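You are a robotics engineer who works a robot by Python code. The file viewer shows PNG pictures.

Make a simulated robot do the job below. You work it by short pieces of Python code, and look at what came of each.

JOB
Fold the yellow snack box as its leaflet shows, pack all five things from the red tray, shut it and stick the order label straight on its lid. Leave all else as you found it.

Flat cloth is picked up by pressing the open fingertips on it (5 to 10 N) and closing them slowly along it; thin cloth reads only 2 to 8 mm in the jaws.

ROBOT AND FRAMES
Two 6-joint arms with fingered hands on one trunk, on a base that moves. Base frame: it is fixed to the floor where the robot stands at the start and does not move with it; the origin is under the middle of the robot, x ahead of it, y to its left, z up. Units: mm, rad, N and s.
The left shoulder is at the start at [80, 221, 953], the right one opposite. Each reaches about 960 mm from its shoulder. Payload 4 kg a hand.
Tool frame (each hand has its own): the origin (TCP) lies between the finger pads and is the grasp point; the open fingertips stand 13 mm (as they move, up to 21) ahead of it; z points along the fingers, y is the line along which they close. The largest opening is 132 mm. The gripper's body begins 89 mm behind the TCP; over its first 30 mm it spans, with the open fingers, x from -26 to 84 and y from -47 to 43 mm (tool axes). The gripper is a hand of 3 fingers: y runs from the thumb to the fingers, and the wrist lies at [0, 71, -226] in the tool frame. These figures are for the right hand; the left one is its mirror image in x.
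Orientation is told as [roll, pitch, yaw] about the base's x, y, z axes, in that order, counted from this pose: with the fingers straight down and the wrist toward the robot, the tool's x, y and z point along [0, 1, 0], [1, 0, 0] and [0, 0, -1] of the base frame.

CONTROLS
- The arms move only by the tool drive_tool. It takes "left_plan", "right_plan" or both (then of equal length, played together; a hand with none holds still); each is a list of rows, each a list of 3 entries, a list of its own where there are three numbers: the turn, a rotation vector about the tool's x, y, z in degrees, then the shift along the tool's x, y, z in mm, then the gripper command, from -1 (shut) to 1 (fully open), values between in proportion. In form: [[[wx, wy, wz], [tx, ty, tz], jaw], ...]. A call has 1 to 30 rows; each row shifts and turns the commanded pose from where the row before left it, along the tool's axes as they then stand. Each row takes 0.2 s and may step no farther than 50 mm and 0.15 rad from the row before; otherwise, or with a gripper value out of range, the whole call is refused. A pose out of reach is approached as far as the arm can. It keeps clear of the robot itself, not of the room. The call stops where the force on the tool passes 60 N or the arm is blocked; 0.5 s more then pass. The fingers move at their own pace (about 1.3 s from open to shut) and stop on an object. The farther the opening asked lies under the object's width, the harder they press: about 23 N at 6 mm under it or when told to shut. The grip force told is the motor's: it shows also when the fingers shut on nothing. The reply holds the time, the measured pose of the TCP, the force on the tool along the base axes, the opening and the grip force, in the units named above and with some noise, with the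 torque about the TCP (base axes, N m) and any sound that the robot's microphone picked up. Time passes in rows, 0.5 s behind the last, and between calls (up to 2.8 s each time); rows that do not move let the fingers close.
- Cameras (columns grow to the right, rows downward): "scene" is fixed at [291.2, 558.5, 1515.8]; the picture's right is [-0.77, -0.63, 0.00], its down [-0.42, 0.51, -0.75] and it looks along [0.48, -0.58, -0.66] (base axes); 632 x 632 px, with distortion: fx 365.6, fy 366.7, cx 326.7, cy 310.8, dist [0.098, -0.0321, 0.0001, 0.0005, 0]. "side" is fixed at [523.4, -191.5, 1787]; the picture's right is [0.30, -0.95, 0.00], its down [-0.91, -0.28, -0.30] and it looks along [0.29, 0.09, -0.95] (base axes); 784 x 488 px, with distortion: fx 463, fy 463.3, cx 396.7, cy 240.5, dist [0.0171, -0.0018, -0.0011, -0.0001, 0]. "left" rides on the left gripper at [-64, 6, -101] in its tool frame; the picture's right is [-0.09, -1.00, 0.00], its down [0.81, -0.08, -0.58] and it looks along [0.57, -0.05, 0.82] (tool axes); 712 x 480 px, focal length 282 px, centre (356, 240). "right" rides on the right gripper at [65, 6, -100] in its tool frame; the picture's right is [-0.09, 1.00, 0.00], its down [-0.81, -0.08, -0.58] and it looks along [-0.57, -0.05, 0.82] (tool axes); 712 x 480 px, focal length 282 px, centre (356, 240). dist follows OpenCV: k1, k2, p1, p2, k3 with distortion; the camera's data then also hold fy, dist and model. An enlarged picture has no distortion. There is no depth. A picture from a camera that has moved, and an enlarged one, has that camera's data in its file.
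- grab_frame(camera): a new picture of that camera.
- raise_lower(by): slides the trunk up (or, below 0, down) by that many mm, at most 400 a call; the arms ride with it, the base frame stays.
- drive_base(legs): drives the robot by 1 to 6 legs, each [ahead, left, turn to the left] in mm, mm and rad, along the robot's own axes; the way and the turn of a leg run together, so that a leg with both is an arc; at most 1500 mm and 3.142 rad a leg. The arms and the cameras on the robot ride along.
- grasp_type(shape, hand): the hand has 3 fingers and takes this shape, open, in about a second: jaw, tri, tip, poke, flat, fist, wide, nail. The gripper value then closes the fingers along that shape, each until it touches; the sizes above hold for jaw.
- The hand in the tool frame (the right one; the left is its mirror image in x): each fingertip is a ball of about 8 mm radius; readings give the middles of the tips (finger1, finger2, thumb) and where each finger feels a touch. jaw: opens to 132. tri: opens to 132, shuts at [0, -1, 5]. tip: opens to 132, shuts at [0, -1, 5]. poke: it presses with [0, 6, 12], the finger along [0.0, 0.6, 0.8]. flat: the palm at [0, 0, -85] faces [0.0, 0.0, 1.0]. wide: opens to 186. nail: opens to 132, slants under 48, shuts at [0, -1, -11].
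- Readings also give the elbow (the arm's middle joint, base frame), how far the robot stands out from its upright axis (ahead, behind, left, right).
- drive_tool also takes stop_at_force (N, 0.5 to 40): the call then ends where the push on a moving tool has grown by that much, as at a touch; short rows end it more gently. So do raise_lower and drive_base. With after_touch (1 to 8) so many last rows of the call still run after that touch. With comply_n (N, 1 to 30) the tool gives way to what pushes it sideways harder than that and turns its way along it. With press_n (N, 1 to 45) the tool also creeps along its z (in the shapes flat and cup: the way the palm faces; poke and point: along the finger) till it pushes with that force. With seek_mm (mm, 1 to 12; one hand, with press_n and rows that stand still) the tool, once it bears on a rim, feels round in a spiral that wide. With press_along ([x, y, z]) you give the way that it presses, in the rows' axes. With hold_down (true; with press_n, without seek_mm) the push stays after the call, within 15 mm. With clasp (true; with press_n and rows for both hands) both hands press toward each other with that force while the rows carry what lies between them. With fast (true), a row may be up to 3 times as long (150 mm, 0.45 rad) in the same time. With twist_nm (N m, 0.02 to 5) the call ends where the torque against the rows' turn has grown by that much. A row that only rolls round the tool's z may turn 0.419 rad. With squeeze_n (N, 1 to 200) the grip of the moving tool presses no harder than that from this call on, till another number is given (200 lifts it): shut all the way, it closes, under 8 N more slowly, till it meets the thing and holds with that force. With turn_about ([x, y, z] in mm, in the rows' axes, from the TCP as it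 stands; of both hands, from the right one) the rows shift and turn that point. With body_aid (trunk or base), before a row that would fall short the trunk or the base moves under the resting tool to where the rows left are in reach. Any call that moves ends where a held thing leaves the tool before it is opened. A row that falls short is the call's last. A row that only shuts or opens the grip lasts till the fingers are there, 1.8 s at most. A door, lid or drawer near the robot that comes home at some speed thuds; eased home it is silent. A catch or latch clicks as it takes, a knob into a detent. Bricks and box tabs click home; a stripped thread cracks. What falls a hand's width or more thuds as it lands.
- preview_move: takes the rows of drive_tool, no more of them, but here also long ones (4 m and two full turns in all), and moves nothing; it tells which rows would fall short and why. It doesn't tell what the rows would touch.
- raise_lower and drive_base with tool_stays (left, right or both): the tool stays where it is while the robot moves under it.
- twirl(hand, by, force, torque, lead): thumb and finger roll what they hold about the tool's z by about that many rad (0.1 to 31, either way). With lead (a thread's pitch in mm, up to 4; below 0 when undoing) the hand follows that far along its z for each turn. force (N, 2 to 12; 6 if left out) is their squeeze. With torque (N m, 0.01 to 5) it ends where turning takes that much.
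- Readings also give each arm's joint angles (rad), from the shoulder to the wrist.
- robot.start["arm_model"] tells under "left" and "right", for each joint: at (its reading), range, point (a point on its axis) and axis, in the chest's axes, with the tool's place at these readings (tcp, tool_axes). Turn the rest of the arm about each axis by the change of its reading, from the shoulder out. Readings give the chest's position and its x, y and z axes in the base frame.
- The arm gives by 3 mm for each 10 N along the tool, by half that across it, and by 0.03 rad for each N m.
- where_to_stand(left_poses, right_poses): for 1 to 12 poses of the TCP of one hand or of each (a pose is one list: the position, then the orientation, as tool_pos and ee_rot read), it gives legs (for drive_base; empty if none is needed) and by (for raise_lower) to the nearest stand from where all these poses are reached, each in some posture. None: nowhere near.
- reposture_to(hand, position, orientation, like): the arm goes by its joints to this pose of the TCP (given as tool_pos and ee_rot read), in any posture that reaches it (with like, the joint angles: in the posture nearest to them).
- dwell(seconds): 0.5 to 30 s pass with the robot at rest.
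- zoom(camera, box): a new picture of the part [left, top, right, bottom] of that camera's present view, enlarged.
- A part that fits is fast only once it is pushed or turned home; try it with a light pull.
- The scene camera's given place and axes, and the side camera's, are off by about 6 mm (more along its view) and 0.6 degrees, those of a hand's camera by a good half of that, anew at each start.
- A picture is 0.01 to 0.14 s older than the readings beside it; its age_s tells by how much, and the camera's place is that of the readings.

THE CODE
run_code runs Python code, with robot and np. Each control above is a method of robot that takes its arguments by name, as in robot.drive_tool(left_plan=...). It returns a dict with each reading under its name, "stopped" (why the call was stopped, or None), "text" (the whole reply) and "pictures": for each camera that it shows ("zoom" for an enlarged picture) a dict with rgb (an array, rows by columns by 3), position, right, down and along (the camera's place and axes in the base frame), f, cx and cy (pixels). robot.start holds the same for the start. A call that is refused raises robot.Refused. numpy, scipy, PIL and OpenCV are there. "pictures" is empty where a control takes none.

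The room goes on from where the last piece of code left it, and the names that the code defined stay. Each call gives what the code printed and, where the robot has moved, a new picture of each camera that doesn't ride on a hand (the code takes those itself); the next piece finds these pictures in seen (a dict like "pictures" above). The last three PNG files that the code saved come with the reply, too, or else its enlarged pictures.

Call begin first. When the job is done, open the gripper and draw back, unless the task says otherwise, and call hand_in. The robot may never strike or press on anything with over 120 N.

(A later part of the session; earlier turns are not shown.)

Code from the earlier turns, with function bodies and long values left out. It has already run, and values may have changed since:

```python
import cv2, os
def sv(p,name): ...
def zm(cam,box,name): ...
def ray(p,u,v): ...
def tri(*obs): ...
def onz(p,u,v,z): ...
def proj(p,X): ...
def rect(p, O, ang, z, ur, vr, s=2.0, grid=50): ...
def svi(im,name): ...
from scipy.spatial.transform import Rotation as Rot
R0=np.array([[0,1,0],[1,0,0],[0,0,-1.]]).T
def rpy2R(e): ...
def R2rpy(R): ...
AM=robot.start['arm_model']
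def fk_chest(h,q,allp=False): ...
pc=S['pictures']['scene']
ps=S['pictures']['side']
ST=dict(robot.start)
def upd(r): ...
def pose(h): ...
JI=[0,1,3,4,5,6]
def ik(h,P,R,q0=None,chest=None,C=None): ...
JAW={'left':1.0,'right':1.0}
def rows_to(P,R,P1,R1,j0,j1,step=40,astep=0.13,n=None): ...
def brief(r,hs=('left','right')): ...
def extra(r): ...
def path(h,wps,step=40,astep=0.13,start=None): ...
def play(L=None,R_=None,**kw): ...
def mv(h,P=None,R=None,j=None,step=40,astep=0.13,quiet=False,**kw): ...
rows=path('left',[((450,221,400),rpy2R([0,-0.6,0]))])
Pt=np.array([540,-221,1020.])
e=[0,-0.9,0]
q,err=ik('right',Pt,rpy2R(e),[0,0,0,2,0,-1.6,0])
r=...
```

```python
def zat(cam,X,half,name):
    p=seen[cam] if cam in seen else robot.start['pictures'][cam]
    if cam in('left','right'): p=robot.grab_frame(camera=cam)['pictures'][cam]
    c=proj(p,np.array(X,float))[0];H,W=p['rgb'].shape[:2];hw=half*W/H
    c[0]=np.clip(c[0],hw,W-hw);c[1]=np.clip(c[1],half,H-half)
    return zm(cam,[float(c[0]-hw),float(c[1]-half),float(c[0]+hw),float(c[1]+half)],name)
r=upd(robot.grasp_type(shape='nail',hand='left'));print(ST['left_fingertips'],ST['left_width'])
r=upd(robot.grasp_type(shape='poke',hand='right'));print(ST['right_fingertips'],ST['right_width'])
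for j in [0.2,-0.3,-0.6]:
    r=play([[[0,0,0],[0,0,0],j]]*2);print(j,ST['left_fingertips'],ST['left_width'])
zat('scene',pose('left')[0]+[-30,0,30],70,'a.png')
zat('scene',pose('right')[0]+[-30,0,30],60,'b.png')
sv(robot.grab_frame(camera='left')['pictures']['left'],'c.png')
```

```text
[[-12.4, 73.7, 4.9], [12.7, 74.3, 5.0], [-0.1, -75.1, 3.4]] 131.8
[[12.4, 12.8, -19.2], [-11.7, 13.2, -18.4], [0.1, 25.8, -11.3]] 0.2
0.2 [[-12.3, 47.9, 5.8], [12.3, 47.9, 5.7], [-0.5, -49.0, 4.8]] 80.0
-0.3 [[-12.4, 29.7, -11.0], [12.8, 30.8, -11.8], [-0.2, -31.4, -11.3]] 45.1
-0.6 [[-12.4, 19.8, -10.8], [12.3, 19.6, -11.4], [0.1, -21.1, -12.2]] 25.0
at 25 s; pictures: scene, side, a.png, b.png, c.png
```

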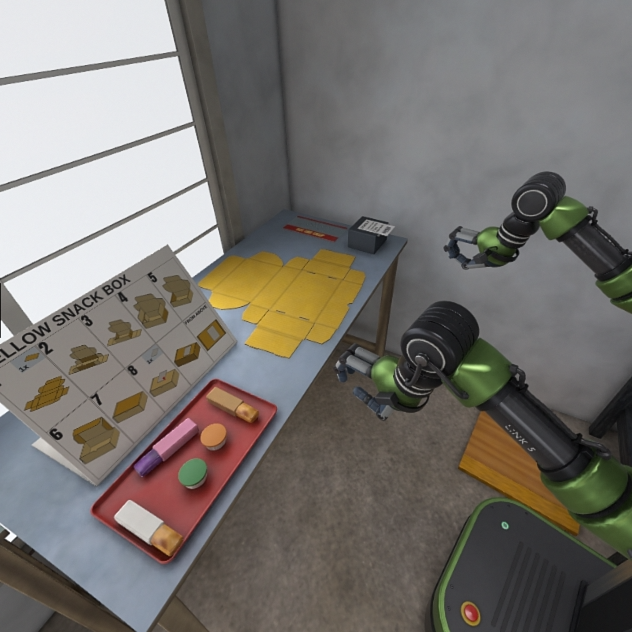

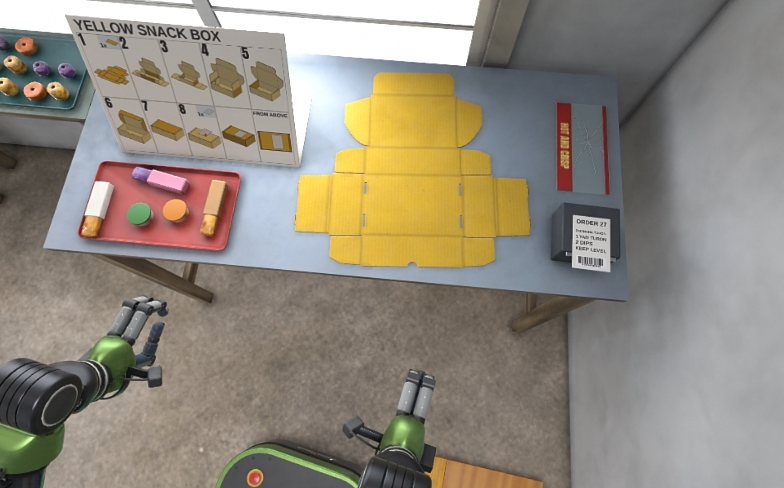

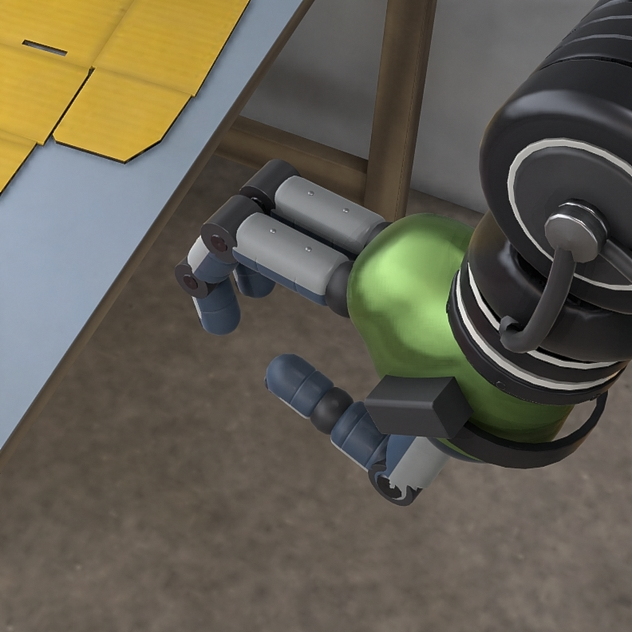

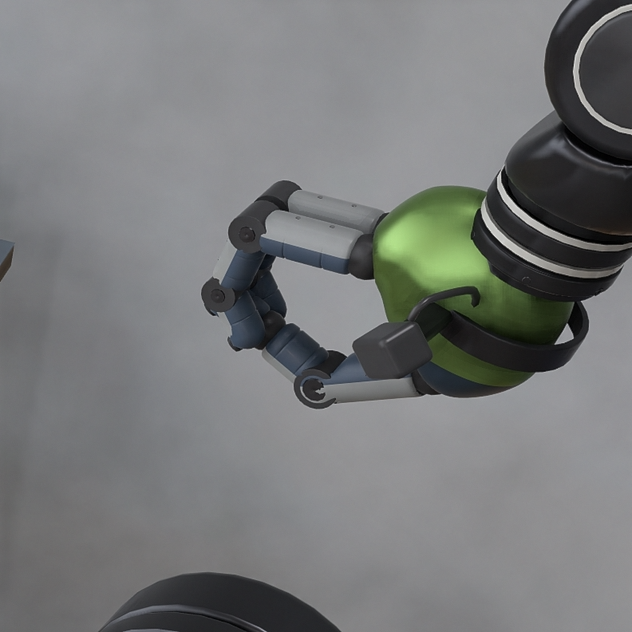

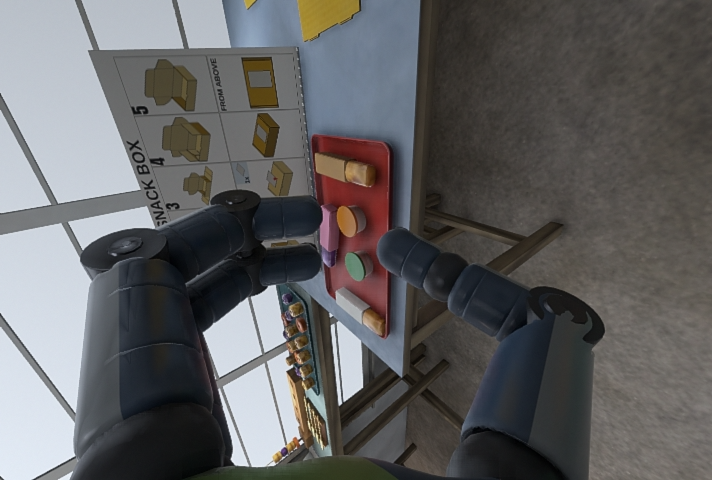

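```python
print(ST['right_fingertips'])
zm('left',[280,170,460,292],'a.png')
zat('scene',pose('left')[0]+[-5,0,5],35,'b.png')
r=upd(robot.grasp_type(shape='flat',hand='right'));r=upd(robot.dwell(seconds=1));print(ST['right_fingertips'],ST['right_width'])
zat('scene',pose('right')[0]+[-30,0,30],60,'c.png')
print(r['text'])
```

```text
[[12.4, 14.3, -22.3], [-12.3, 14.2, -23.2], [0.1, 27.0, -15.5]]
[[12.3, 14.1, 15.4], [-12.1, 13.4, 15.7], [-0.5, 19.9, 3.0]] 0.2
time_s: 27.3
left_tool_pos: [516.7, 221.3, 1000.3]
left_ee_rot: [-0.002, -0.903, 0.0]
left_force: [-0.9, -0.2, 0.9]
left_mean force: [-0.04, -0.15, -0.19]
left_wrist_torque: [0.0, 0.0, -0.02]
left_width: 25.8
left_finger_force: 0.1
left_shape: nail
left_fingertips: [[-11.7, 21.4, -10.4], [12.3, 21.0, -9.9], [-0.1, -22.0, -12.1]]
left_joint angles: [0.002, -0.155, 0.0, 2.196, 0.0, -1.836, -0.002]
left_elbow: [57.2, 221.5, 1073.3]
right_tool_pos: [539.2, -221.6, 1019.1]
right_ee_rot: [-0.002, -0.895, 0.002]
right_force: [-0.2, 0.4, -0.1]
right_mean force: [0.32, -0.15, -0.04]
right_wrist_torque: [-0.01, -0.02, -0.03]
right_width: 0.2
right_finger_force: 0.0
right_shape: flat
right_fingertips: [[12.3, 14.1, 15.4], [-12.1, 13.4, 15.7], [-0.5, 19.9, 3.0]]
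right_joint angles: [0.002, -0.068, 0.0, 2.173, 0.0, -1.906, -0.002]
right_elbow: [87.9, -221.5, 1071.5]
trunk travel left (down, up): [-705.0, 135.0]
robot x, y, heading: [2.1, 3.0, -0.002]
stands out: [572.0, 290.0, 293.0, 293.0]
chest position: [1.9, -0.3, 1451.7]
chest axes: [[1.0, 0.0, -0.0015], [0.0, 1.0, 0.0], [0.0015, 0.0, 1.0]]
at 27 s; pictures: scene, side, a.png, b.png, c.png
```

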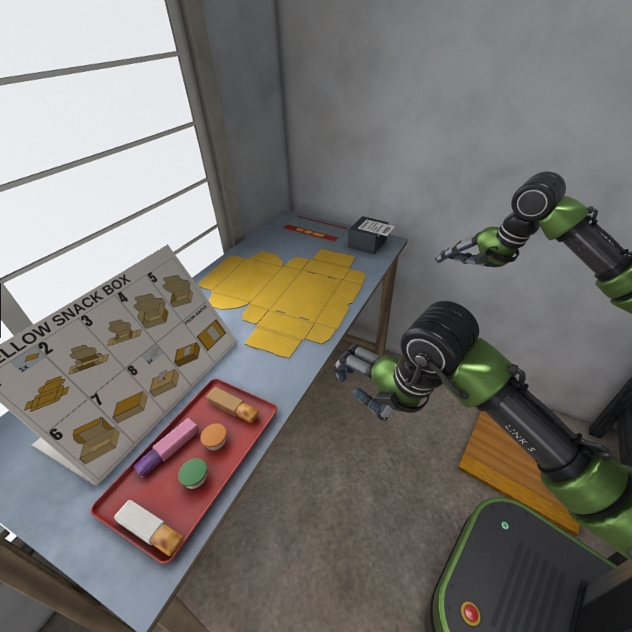

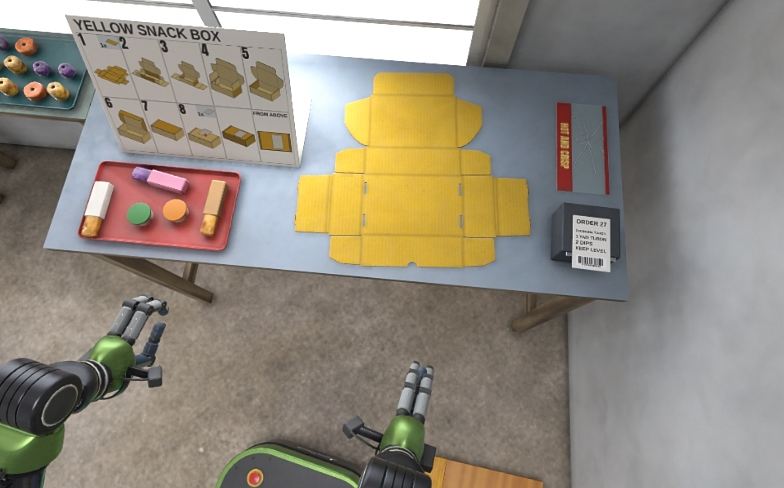

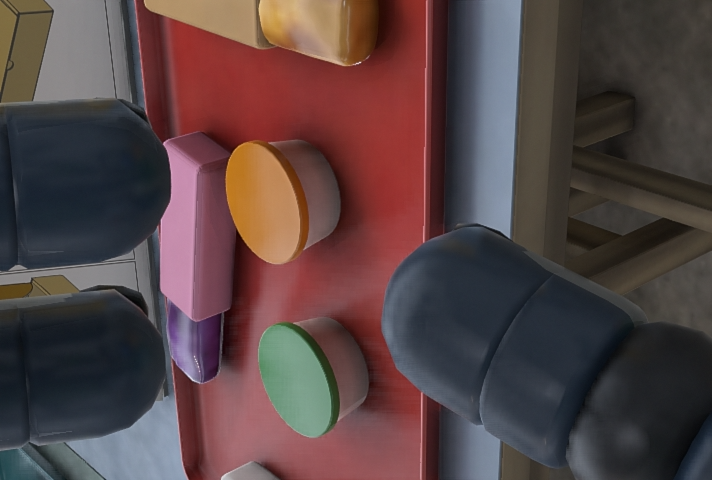

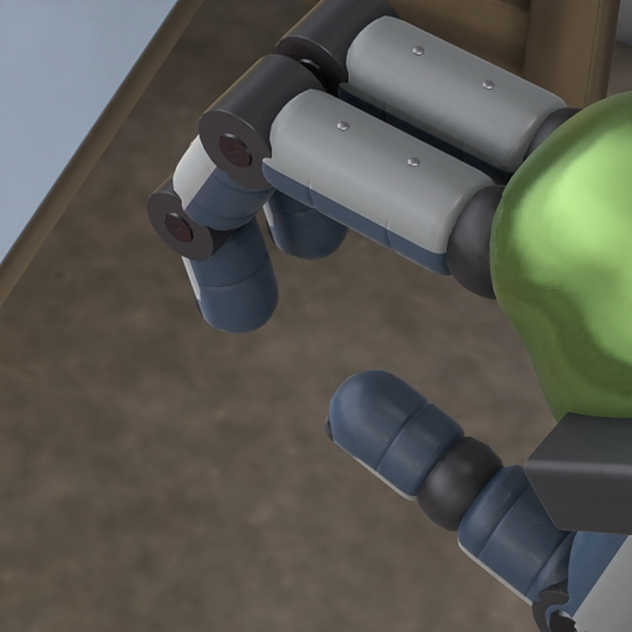

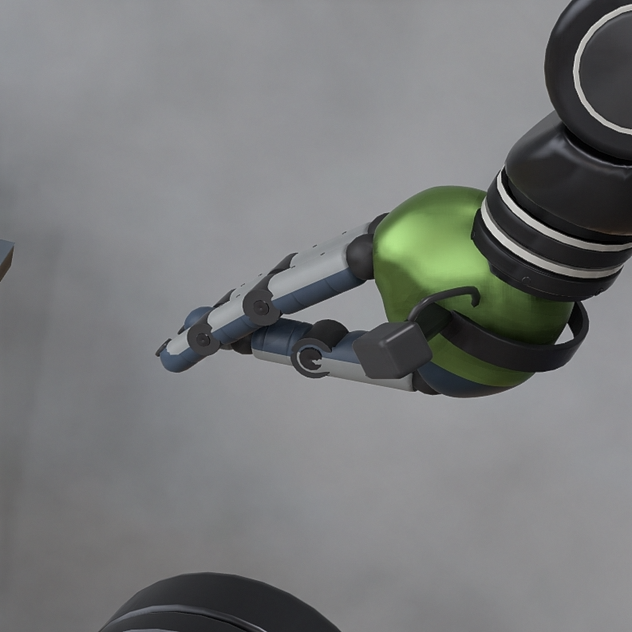

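```python
ang=np.radians(16.4);U=np.array([np.cos(ang),np.sin(ang),0]);V=np.array([-np.sin(ang),np.cos(ang),0]);Z=np.array([0,0,1.])
O=np.array([920.5,-106.5,790.])
def tob(X): X=np.array(X)-O;return np.array([X@U,X@V,X[2]])
def B(u,v,w): return O+u*U+v*V+w*Z
for n,a,b in [('TR',(285,35),(167,245)),('BR',(301,166),(238,344)),('BL',(116,149),(96,485))]:
    X,e=tri((ps,*a),(pc,*b));print(n,X,tob(X),e)
pL1=zm('side',[520,180,650,290],'a.png');pL2=zm('scene',[335,200,405,270],'b.png')
r=upd(robot.grasp_type(shape='jaw',hand='right'));JAW['right']=1
r=upd(robot.grasp_type(shape='jaw',hand='left'));JAW['left']=1
```

```text
TR [1076.55  204.99 1052.05] [237.65 254.76 262.05] 3.8776792708153356
BR [931.68 173.37 784.86] [ 89.74 265.33  -5.14] 8.258195660330413
BL [830.21 584.8  815.64] [108.57 688.67  25.64] 9.299358885768738
at 29 s; pictures: scene, side, a.png, b.png
```

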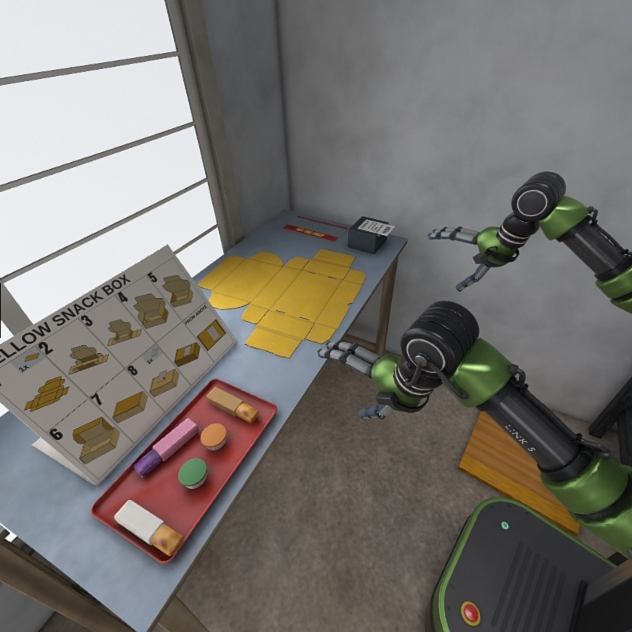

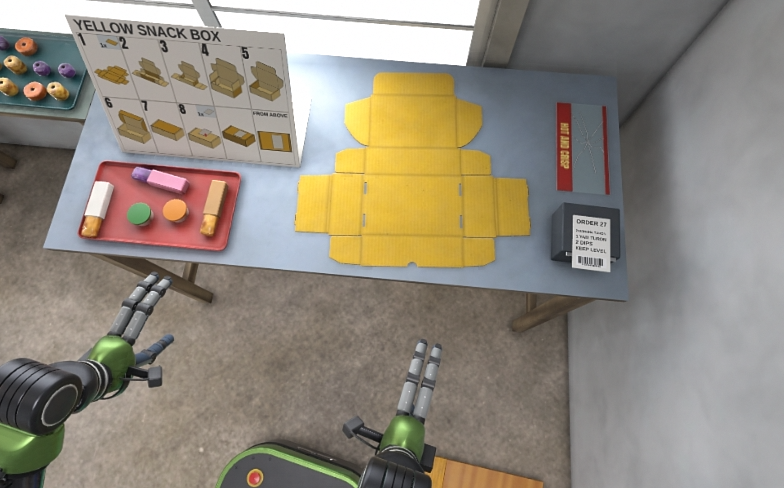

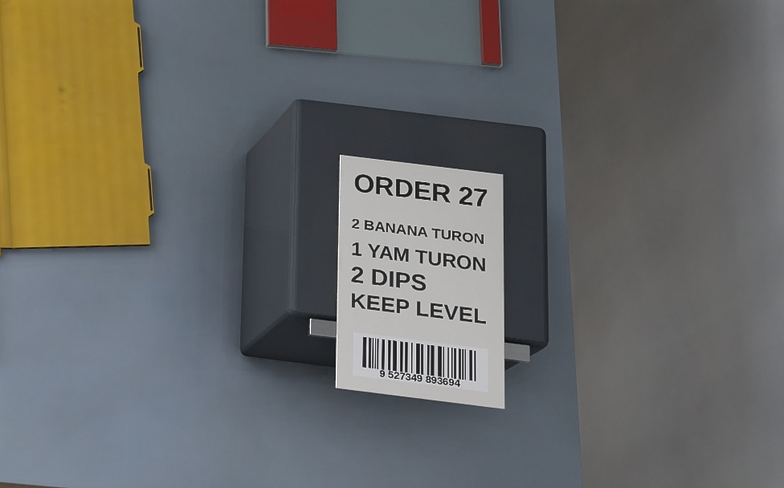

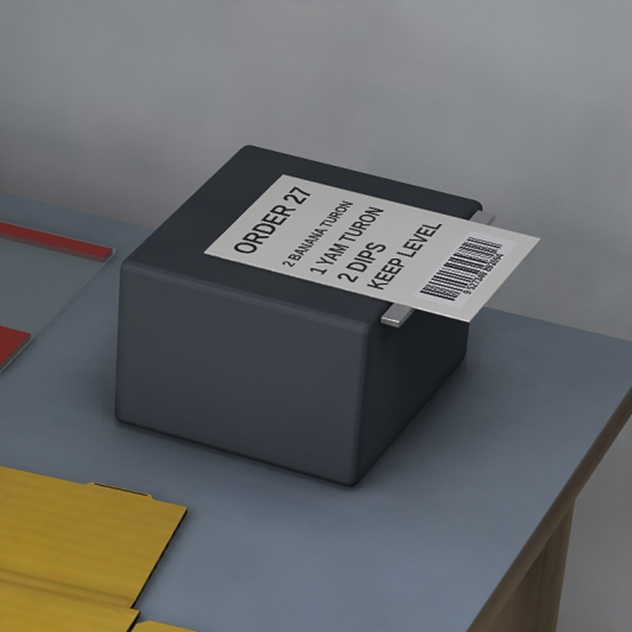

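```python
LAB=[]
for a,b in [((340,155),(204,252)),((503,174),(283,175)),((504,408),(540,238)),((335,388),(469,322))]:
    X,e=tri((pL1,*a),(pL2,*b));print(X,tob(X),e);LAB.append(X)
r=play(path('left',[((500,130,1000),rpy2R([0,-0.9,0]),-1)]),path('right',[((520,-221,1000),rpy2R([0,-0.9,0]),-1)]))
r=upd(robot.drive_base(legs=[[300,-15,0]]));brief(r);print(ST['robot x, y, heading'])
```

```text
[ 971.05 -446.11  860.45] [ -47.4  -340.06   70.45] 1.7885972990668904
[ 985.41 -522.96  859.05] [ -55.31 -417.84   69.05] 1.7349006938412572
[ 870.87 -541.47  860.68] [-170.42 -403.26   70.68] 0.8401689189075886
[ 856.71 -465.07  861.08] [-162.44 -325.97   71.08] 1.054585317902412
L [ 797.2  118.3 1001. ] rot [-0.  -0.9  0. ] F [ 0.5  0.2 -0.5] w 12.0 g 0.0 q [-0.3  -0.16  0.    2.2  -0.06 -1.84  0.28]
R [ 818.1 -231.8  999.3] rot [-0.   -0.9   0.01] F [-1.   0.1  0. ] w 13.6 g 0.0 q [-0.   -0.15  0.    2.18 -0.   -1.83  0.  ]
stopped: None | 
[294.0, -17.8, 0.003]
at 34 s; pictures: scene, side
```

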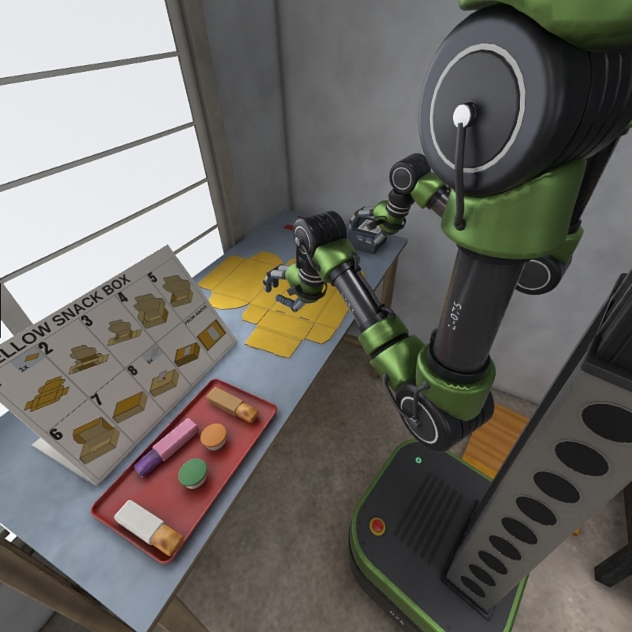

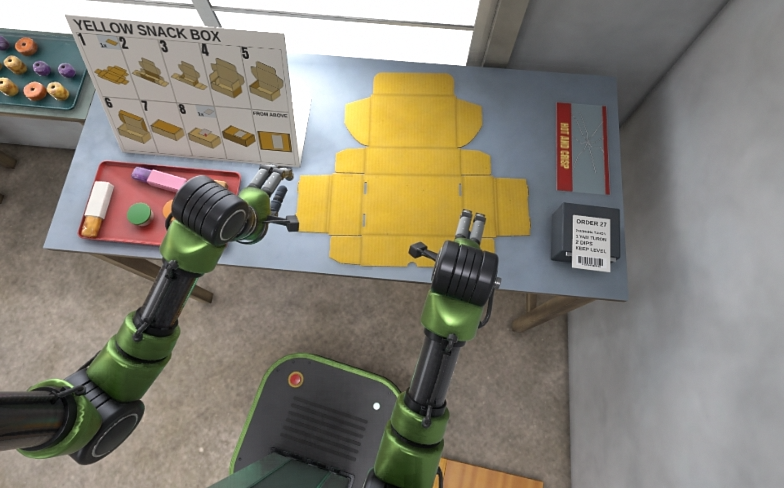

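```python
def Rb(pitch,yaw=0,roll=0):
    # roll about tool z first, pitch (neg = fingers lean to +u), yaw relative to the box frame
    return Rot.from_euler('z',ang+yaw).as_matrix()@Rot.from_euler('y',pitch).as_matrix()@R0@Rot.from_euler('z',roll).as_matrix()
def cam(h,name=None):
    p=robot.grab_frame(camera=h)['pictures'][h]
    if name: sv(p,name)
    return p
Pt=B(-215,-120,50);Rt=Rb(-1.3,0.75)
print(ik('right',Pt,Rt))
rows=path('right',[(B(-215,-120,160),Rt,0.5),(Pt,None)])
print(robot.preview_move(right_plan=rows)['text'])
```

```text
(array([ 0.68, -0.05,  0.  ,  1.41,  0.6 , -1.48, -1.81]), np.float64(2.2426832375575402e-11))
every row is in reach
right fingertips at the last pose, as now bent (base frame): [[743.0, -270.0, 851.0], [763.0, -282.0, 851.0], [750.0, -282.0, 831.0]]
at 34 s; pictures: scene, side
```

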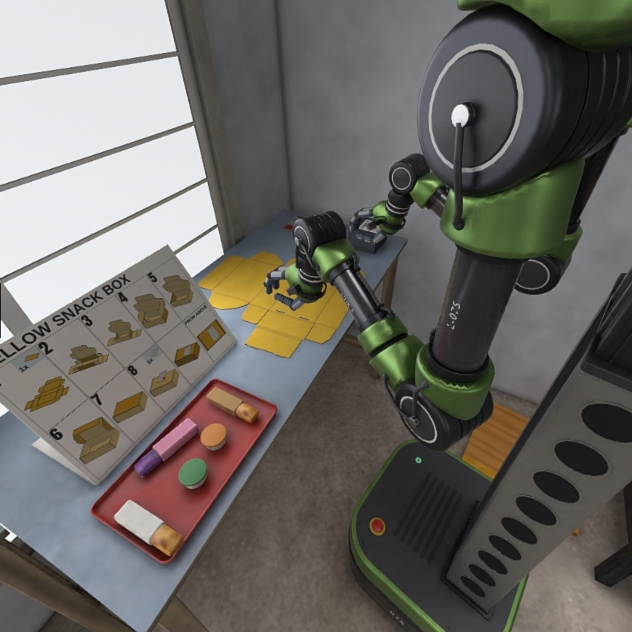

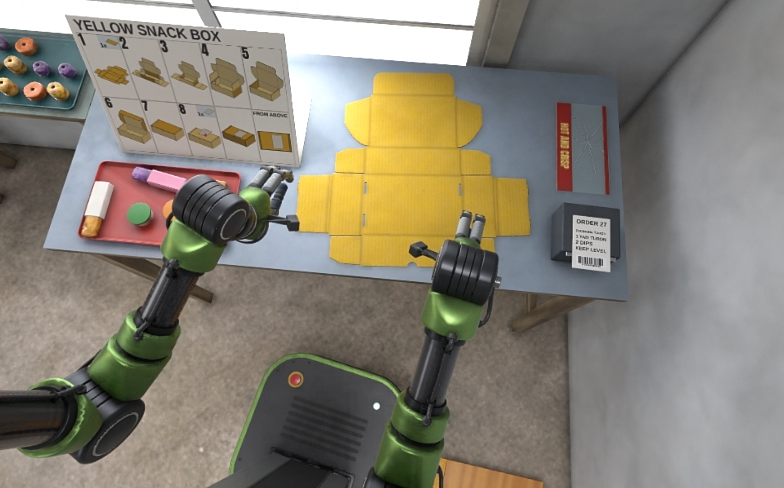

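```python
r=play(None,path('right',[(B(-215,-120,160),Rt,0.0),(B(-215,-120,30),None)]));brief(r)
p=cam('right');svi(np.ascontiguousarray(np.rot90(p['rgb'],1)),'a.png')
def zrot(h,X,half,name,k):
    p=zat(h,X,half,name);svi(np.ascontiguousarray(np.rot90(p['rgb'],k)),name);return p
zrot('right',B(-120,-120,0),60,'b.png',1)
zrot('right',B(-40,-240,0),50,'c.png',1)
```

```text
L [799.1 118.4 999.9] rot [-0.  -0.9  0. ] F [-0.4  0.4  0. ] w 0.0 g 23.6 q [-0.3  -0.16  0.    2.2  -0.06 -1.84  0.28]
R [ 746.4 -286.3  823.3] rot [ 0.   -1.3   1.04] F [0.1 0.5 1. ] w 65.6 g 0.0 q [ 0.7  -0.03  0.    1.35  0.6  -1.45 -1.85]
stopped: None | right joints allow a turn about the tool's z of: [1.047, -1.047]
at 37 s; pictures: scene, side, a.png, b.png, c.png
```

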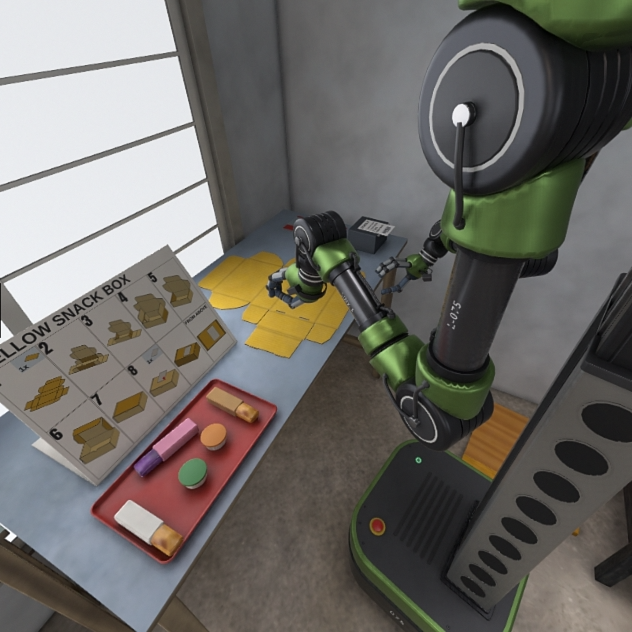

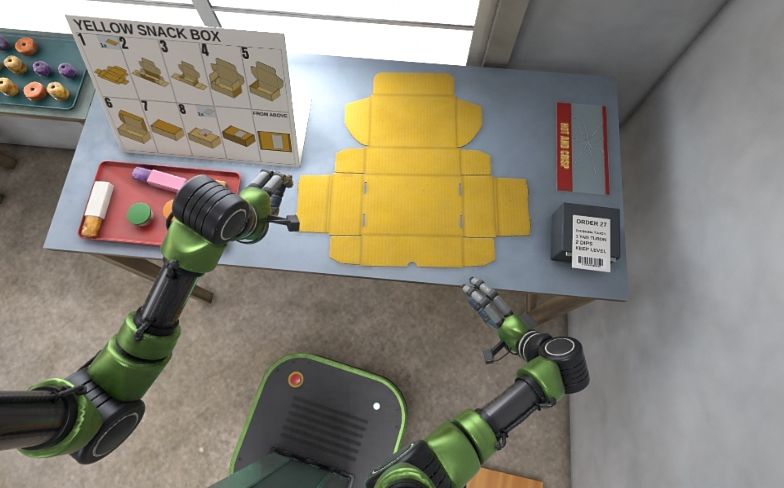

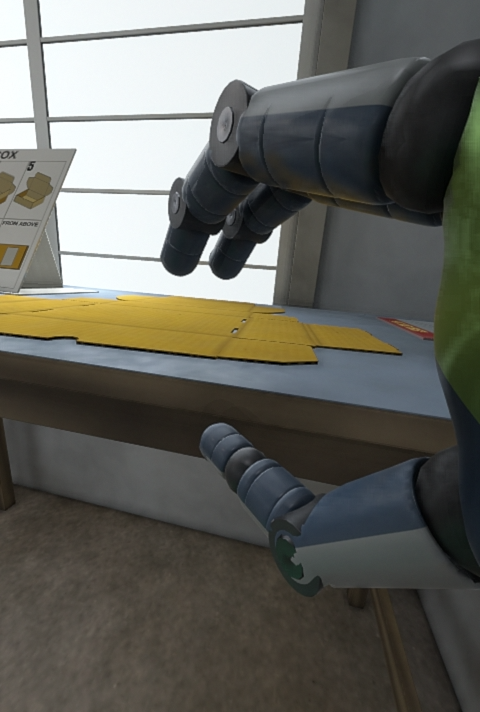

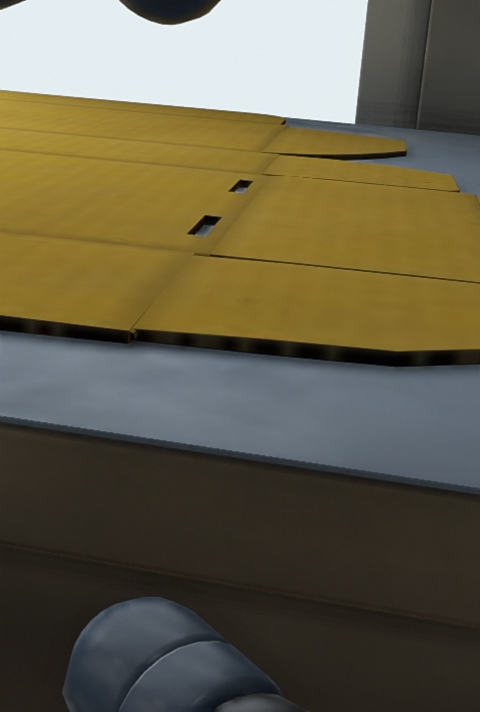

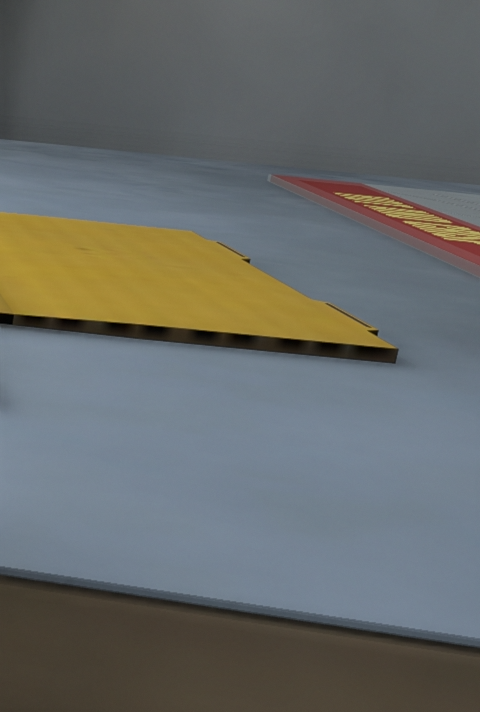

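```python
r=mv('right',B(-230,-120,200),None)
def prof(h,xp=6,s=2.2):
    p=cam(h);P,R=pose(h)
    ys=np.arange(-120,120,1/s);zs=np.arange(-110,40,1/s)
    sg=1 if h=='right' else -1
    Pw=P+R[:,0]*xp*sg+zs[:,None,None]*R[:,2]+ys[None,:,None]*R[:,1]
    q=proj(p,Pw.reshape(-1,3)).reshape(len(zs),len(ys),2).astype('float32')
    im=cv2.remap(np.asarray(p['rgb']).astype('uint8'),q[...,0],q[...,1],cv2.INTER_CUBIC)
    im=np.clip(im*1.4,0,255).astype('uint8');ov=im.copy()
    for y in range(-120,121,20): cv2.line(ov,(int((y+120)*s),0),(int((y+120)*s),999),(255,0,0) if y else (255,255,0),1)
    for z in range(-100,41,20): cv2.line(ov,(0,int((z+110)*s)),(999,int((z+110)*s)),(255,0,0) if z else (255,255,0),1)
    im=cv2.addWeighted(im,0.65,ov,0.35,0)
    cv2.putText(im,f"{ST[h+'_shape']} {ST[h+'_width']}",(5,15),0,0.5,(255,255,255),1)
    return im
def jaw(h,j,n=2,**kw):
    rows=[[[0,0,0],[0,0,0],float(j)]]*n
    return play(rows if h=='left' else None,rows if h=='right' else None,**kw)
ims=[]
for j in [1,0.5,0,-0.5,-1]:
    jaw('right',j);upd(robot.dwell(seconds=0.5));ims.append(prof('right'));print(j,ST['right_fingertips'])
upd(robot.grasp_type(shape='wide',hand='right'));upd(robot.dwell(seconds=1));ims.append(prof('right'));print(ST['right_fingertips'])
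for j in [0.5,-0.3,-1]:
    jaw('right',j);upd(robot.dwell(seconds=0.5));ims.append(prof('right'));print(j,ST['right_fingertips'])
upd(robot.grasp_type(shape='nail',hand='right'))
for j in [-0.3,-0.7,-1]:
    jaw('right',j);upd(robot.dwell(seconds=0.5));ims.append(prof('right'));print(j,ST['right_fingertips'])
svi(np.vstack([np.hstack(ims[i:i+3]) for i in range(0,12,3)]),'a.png')
```

```text
R [ 737.5 -285.8  989.8] rot [ 0.   -1.3   1.03] F [ 0.6  0.3 -0.4] w 65.6 g 0.1 q [ 0.72 -0.11  0.    1.92  0.62 -1.87 -1.57]
stopped: None | right joints allow a turn about the tool's z of: [0.175, -1.396]
1 [[11.9, 74.3, 5.1], [-11.9, 74.0, 5.2], [-0.3, -75.3, 3.9]]
0.5 [[11.8, 57.2, 4.3], [-11.9, 57.2, 4.7], [-0.1, -57.7, 4.2]]
0 [[12.1, 41.1, 5.0], [-11.9, 41.1, 5.1], [0.2, -41.8, 4.4]]
-0.5 [[11.4, 24.1, 5.0], [-12.5, 23.5, 4.5], [0.6, -25.8, 4.0]]
-1 [[12.2, 0.6, 2.7], [-11.9, 1.4, 2.4], [0.8, -1.8, 1.1]]
[[11.6, 102.0, -12.6], [-11.6, 102.0, -12.7], [0.0, -102.9, -13.5]]
0.5 [[11.4, 77.0, 3.1], [-11.5, 77.1, 2.8], [-0.3, -77.3, 2.0]]
-0.3 [[11.7, 39.4, 4.9], [-12.5, 40.4, 5.1], [-0.5, -41.4, 3.0]]
-1 [[12.6, 0.8, 4.0], [-12.6, 1.8, 3.3], [-0.1, -0.8, 1.1]]
-0.3 [[12.0, 31.6, -10.8], [-11.6, 31.5, -10.8], [-0.2, -32.5, -11.7]]
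-0.7 [[11.6, 17.9, -11.5], [-12.0, 18.2, -11.5], [0.0, -18.9, -11.4]]
-1 [[11.6, 3.1, -11.2], [-12.3, 2.9, -12.3], [0.0, -2.2, -14.3]]
at 68 s; pictures: scene, side, a.png
```

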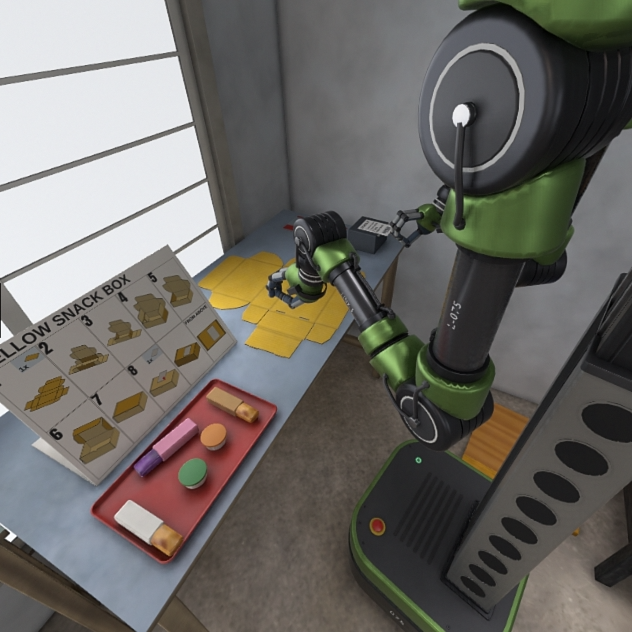

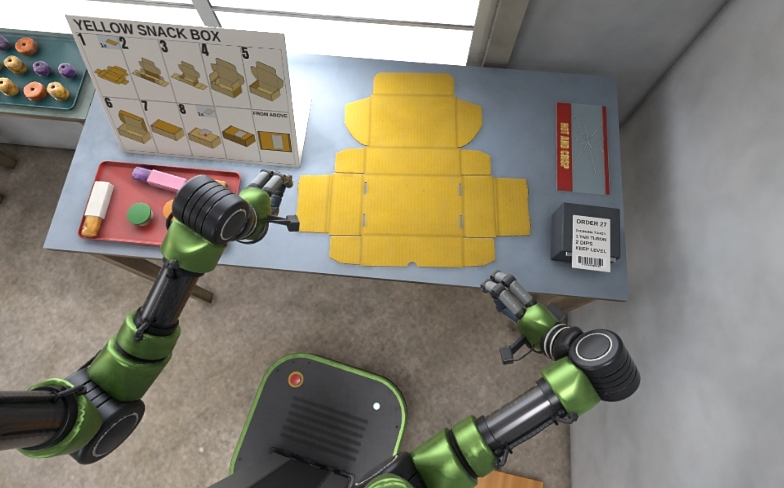

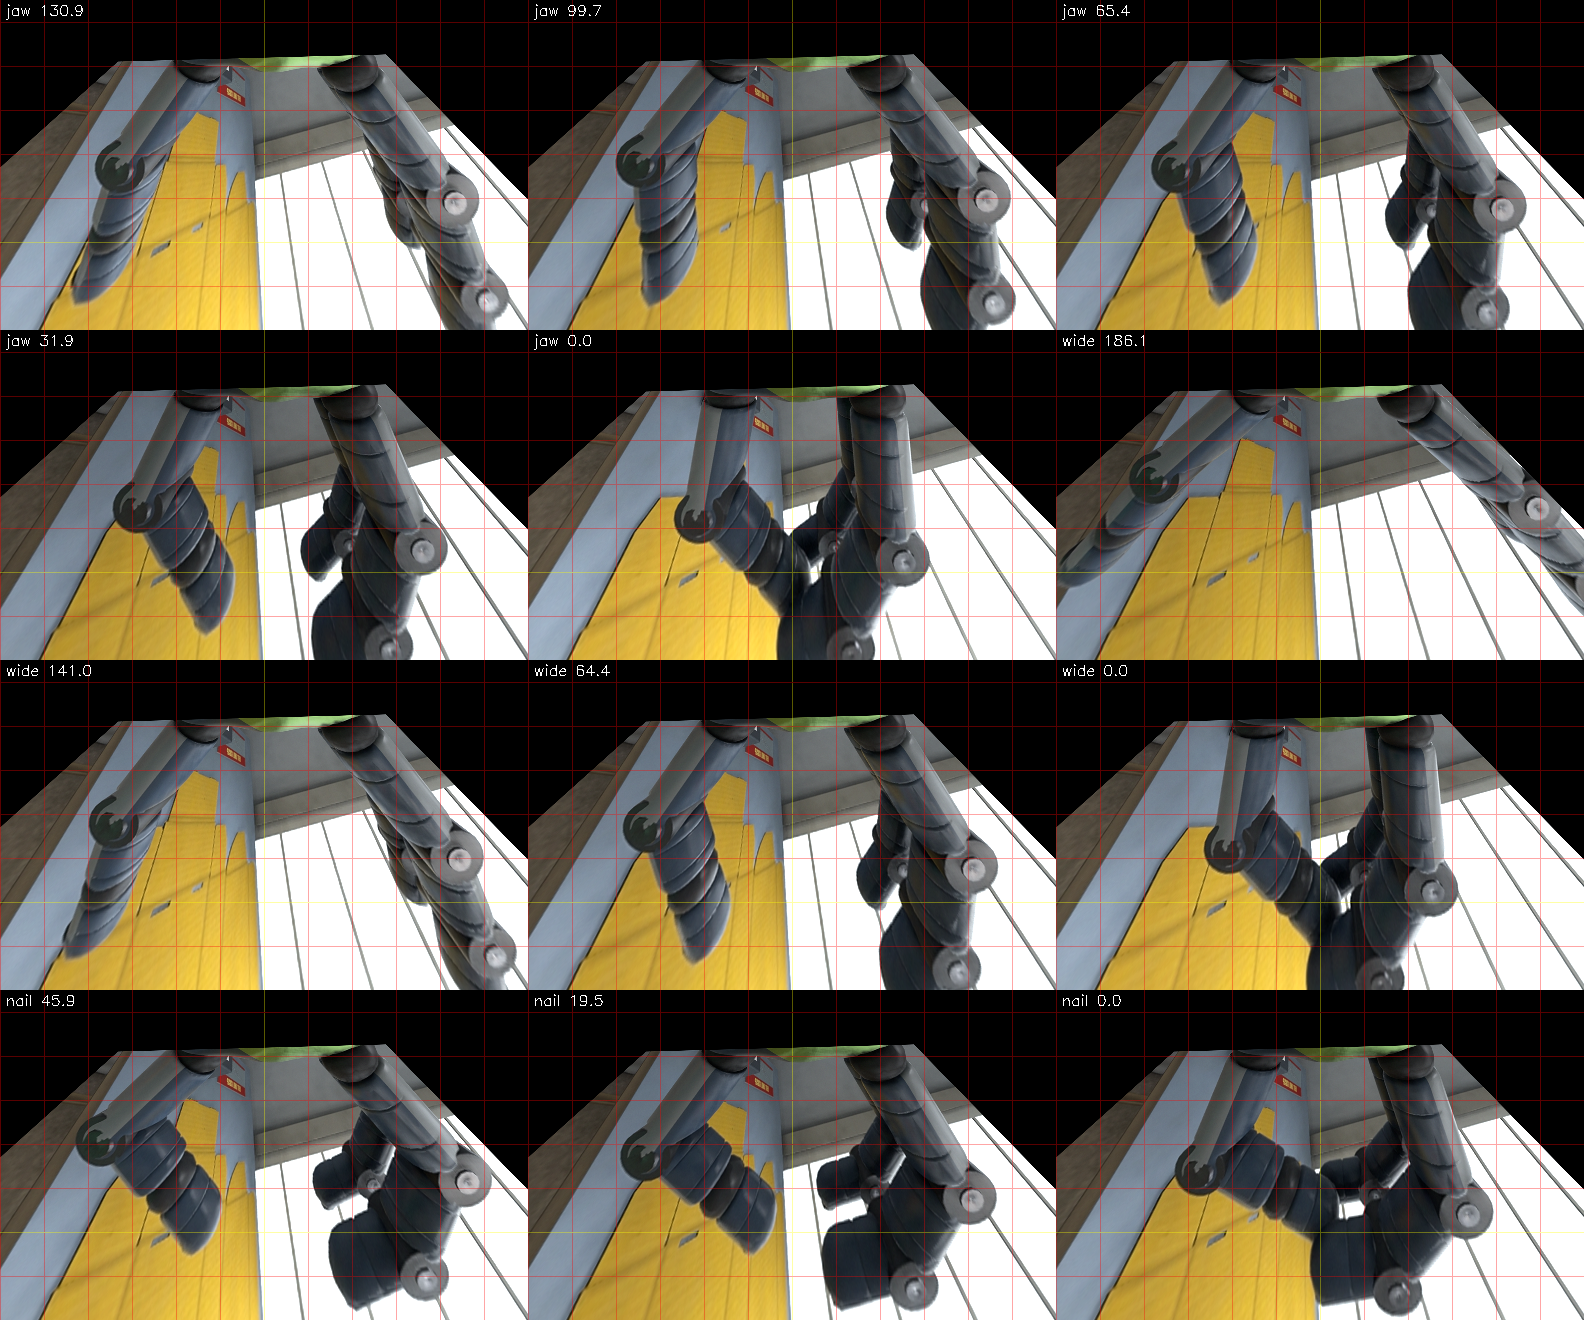

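```python
def wrist_ik(h,P,R,chest=None,C=None,all_=False):
    # analytic IK (spherical wrist)
    m=AM[h];chest=np.array(ST['chest position'] if chest is None else chest,float);C=np.array(ST['chest axes']).T if C is None else C
    best=[]
    for q0 in ([0,0.4,0,1.2,0,-1.5,0],[0,0.4,0,1.2,0,-1.5,2.3],[0,0.4,0,1.2,0,-1.5,-2.3]):
        q,e=ik(h,P,R,q0,chest,C)
        best.append((e,q))
        if e<0.5 and not all_: break
    best.sort(key=lambda x:x[0]);return best[0][1],best[0][0]
def marg(h,q):
    rg=np.array(AM[h]['range'])[JI].copy();rg[2,0]=0.25
    return float(np.min(np.minimum(q[JI]-rg[:,0],rg[:,1]-q[JI])))
import time
t=time.time()
for h,pt in (('left',B(0,60,10)),('right',B(0,-60,10))):
  for bx,zc in [(294,1350),(294,1450),(380,1400),(380,1500)]:
    for pit in [0,-0.4]:
        s=''
        for yw in range(-180,180,30):
            q,e=wrist_ik(h,pt,Rb(pit,np.radians(yw)),[bx,-18,zc],np.eye(3))
            s+=f"{yw}:{marg(h,q):.2f} " if e<1 else f"{yw}:-- "
        print(h,bx,zc,pit,s)
print(time.time()-t)
for h in ('left','right'):
    P,R,pts,ax=fk_chest(h,AM[h]['at'],True);print([R.T@(p-P) for p in pts[4:]],R.T@ax[6])
```

```text
left 294 1350 0 -180:0.75 -150:0.53 -120:0.29 -90:0.16 -60:-- -30:-- 0:-0.04 30:0.24 60:0.48 90:0.75 120:0.28 150:0.13 
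left 294 1350 -0.4 -180:0.59 -150:0.54 -120:0.35 -90:0.19 -60:0.08 -30:0.07 0:0.16 30:0.32 60:0.50 90:0.63 120:0.19 150:0.07 
left 294 1450 0 -180:0.59 -150:0.28 -120:-- -90:-- -60:-- -30:-- 0:-- 30:-- 60:0.14 90:0.54 120:0.40 150:0.21 
left 294 1450 -0.4 -180:-- -150:-- -120:0.16 -90:0.33 -60:0.41 -30:0.41 0:0.35 30:0.21 60:-- 90:-- 120:-- 150:-- 
left 380 1400 0 -180:0.79 -150:0.49 -120:0.22 -90:0.02 -60:-- -30:-- 0:0.02 30:0.23 60:0.51 90:0.81 120:0.20 150:0.25 
left 380 1400 -0.4 -180:0.65 -150:0.50 -120:0.33 -90:0.18 -60:0.09 -30:0.09 0:0.19 30:0.34 60:0.51 90:0.62 120:0.11 150:0.14 
left 380 1500 0 -180:0.75 -150:0.55 -120:0.19 -90:-- -60:-- -30:-- 0:-- 30:0.22 60:0.57 90:0.76 120:0.31 150:0.37 
left 380 1500 -0.4 -180:0.39 -150:0.48 -120:0.57 -90:0.51 -60:0.42 -30:0.43 0:0.52 30:0.56 60:0.48 90:0.39 120:0.15 150:0.18 
right 294 1350 0 -180:0.06 -150:0.68 -120:0.53 -90:0.26 -60:0.07 -30:0.01 0:0.03 30:0.03 60:0.17 90:0.42 120:0.69 150:0.33 
right 294 1350 -0.4 -180:0.02 -150:0.53 -120:0.51 -90:0.33 -60:0.16 -30:0.05 0:0.03 30:0.11 60:0.26 90:0.44 120:0.60 150:0.23 
right 294 1450 0 -180:0.12 -150:0.72 -120:0.50 -90:-- -60:-- -30:-- 0:-- 30:-- 60:-- 90:0.36 120:0.65 150:0.46 
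right 294 1450 -0.4 -180:-- -150:-0.00 -120:0.25 -90:0.40 -60:0.50 -30:0.38 0:0.36 30:0.44 60:0.45 90:0.32 120:0.14 150:-- 
right 380 1400 0 -180:0.05 -150:0.70 -120:0.55 -90:0.25 -60:0.01 -30:-- 0:-- 30:-- 60:0.12 90:0.40 120:0.71 150:0.39 
right 380 1400 -0.4 -180:-- -150:0.50 -120:0.51 -90:0.35 -60:0.19 -30:0.08 0:0.05 30:0.13 60:0.27 90:0.43 120:0.58 150:0.25 
right 380 1500 0 -180:0.10 -150:0.89 -120:0.76 -90:0.53 -60:0.25 -30:-- 0:-- 30:-0.04 60:0.42 90:0.65 120:0.84 150:0.54 
right 380 1500 -0.4 -180:0.01 -150:0.57 -120:0.64 -90:0.66 -60:0.50 -30:0.39 0:0.37 30:0.44 60:0.58 90:0.68 120:0.61 150:0.29 
21.201416969299316
[array([   0.05, -127.88, -346.62]), array([   0.05,   70.72, -225.56]), array([   0.03,   25.72, -171.96])] [-0.    0.64 -0.77]
[array([  8.92, 169.67, -15.33]), array([   0.07,   70.72, -225.59]), array([   0.05,   25.77, -171.99])] [ 0.   -0.64  0.77]
at 68 s; pictures: none, as the robot has not moved
```

```python
WR=np.array([0,70.7,-225.6])
_m=AM['left'];_p=np.array(_m['point'])
L1=np.linalg.norm(_p[3]-_p[1]);L2=np.linalg.norm(_p[5]-_p[3])
def _a(v): return np.arctan2(v[0],-v[2])
A1=_a(_p[3]-_p[1])-_m['at'][1];A2=_a(_p[5]-_p[3])-_m['at'][1]-_m['at'][3]
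Rz0={h:fk_chest(h,np.zeros(7),True) for h in AM}
def aik(h,P,R,chest=None,C=None,qref=None):
    chest=np.array(ST['chest position'] if chest is None else chest,float);C=np.array(ST['chest axes']).T if C is None else C
    Pc=C.T@(P-chest);Rc=C.T@R;P0,R0_,pts,ax=Rz0[h]
    W=Pc+Rc@WR-pts[1];az=np.arctan2(W[1],W[0]);r=np.hypot(W[0],W[1]);d=np.hypot(r,W[2])
    c=(d*d-L1*L1-L2*L2)/(2*L1*L2)
    if abs(c)>1: return None
    g=np.arccos(c);a1=np.arctan2(r,-W[2])-np.arctan2(L2*np.sin(g),L1+L2*np.cos(g))
    q=np.zeros(7);q[0]=az*np.sign(ax[0][2]);q[1]=a1-A1;q[3]=a1+g-A2-q[1]
    R3=Rot.from_rotvec(ax[0]*q[0]).as_matrix()@Rot.from_rotvec(ax[1]*(q[1]+q[3])).as_matrix()
    M=R3.T@Rc@R0_.T
    e3=-ax[4]/np.linalg.norm(ax[4]);e2=ax[5]-e3*(ax[5]@e3);e2/=np.linalg.norm(e2);e1=np.cross(e2,e3);E=np.c_[e1,e2,e3]
    a,b,c=Rot.from_matrix(E.T@M@E).as_euler('ZYZ')
    out=[]
    for s in ((a,b,c),(a+np.pi,-b,c+np.pi)):
        qq=q.copy();wrap=lambda x:(x+np.pi)%(2*np.pi)-np.pi
        qq[4]=wrap(-s[0]);qq[5]=s[1];qq[6]=wrap(s[2]*np.sign(ax[6]@e3));out.append(qq)
    if qref is not None: return min(out,key=lambda x:np.abs(x-qref).sum())
    return min(out,key=lambda x:abs(x[4]))
for h in AM: print(aik(h,*pose(h)),ST[h+'_joint angles'])
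def poses_of(h,rows,start=None):
    P,R=pose(h) if start is None else start;out=[]
    for w,t,j in rows:
        P=P+R@np.array(t);R=R@Rot.from_rotvec(np.radians(w)).as_matrix();out.append((P,R,j))
    return out
def check(h,rows,start=None,verbose=True,**kw):
    q=np.array(ST[h+'_joint angles']) if start is None else aik(h,*start,**kw);mm=9;jump=0;qm=None
    for i,(P,R,j) in enumerate(poses_of(h,rows,start)):
        qn=aik(h,P,R,qref=q,**kw)
        if qn is None:
            if verbose: print(h,'out of reach at row',i,tob(P))
            return -1
        jump=max(jump,np.abs(qn-q).max());q=qn;m=marg(h,q)
        if m<mm: mm=m;qm=(i,q)
    if verbose: print(h,'margin %.2f jump %.2f'%(mm,jump),qm)
    return mm if jump<1.2 else -1
upd(robot.grasp_type(shape='nail',hand='right'));jaw('right',-0.3)
r=mv('right',B(-200,-110,150),Rb(-0.7,0.2))
r=upd(robot.drive_base(legs=[[60,0,0]]));print(ST['robot x, y, heading'],ST['chest position'])
rows=path('left',[(B(20,65,120),Rb(0,np.pi/2),-0.5),(B(20,65,40),)]);check('left',rows)
```

```text
[-0.3  -0.15  0.    2.19 -0.06 -1.84  0.28] [-0.305, -0.155, 0.0, 2.196, -0.063, -1.845, 0.283]
[ 0.71 -0.1   0.    1.91  0.62 -1.86 -1.57] [0.716, -0.105, 0.0, 1.918, 0.623, -1.868, -1.576]
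R [ 757.9 -265.4  939. ] rot [-0.01 -0.7   0.5 ] F [-0.7 -0.8  0.1] w 46.0 g 0.0 q [ 0.24 -0.18  0.    2.1  -0.   -1.91 -0.73]
stopped: None | right joints allow a turn about the tool's z of: [0.175, -1.92]
[355.5, -14.7, 0.003] [356.3, -14.3, 1451.6]
left margin 0.11 jump 0.15 (2, array([-0.37, -0.03,  0.  ,  2.06,  0.07, -1.9 ,  0.73]))
at 77 s; pictures: scene, side
```

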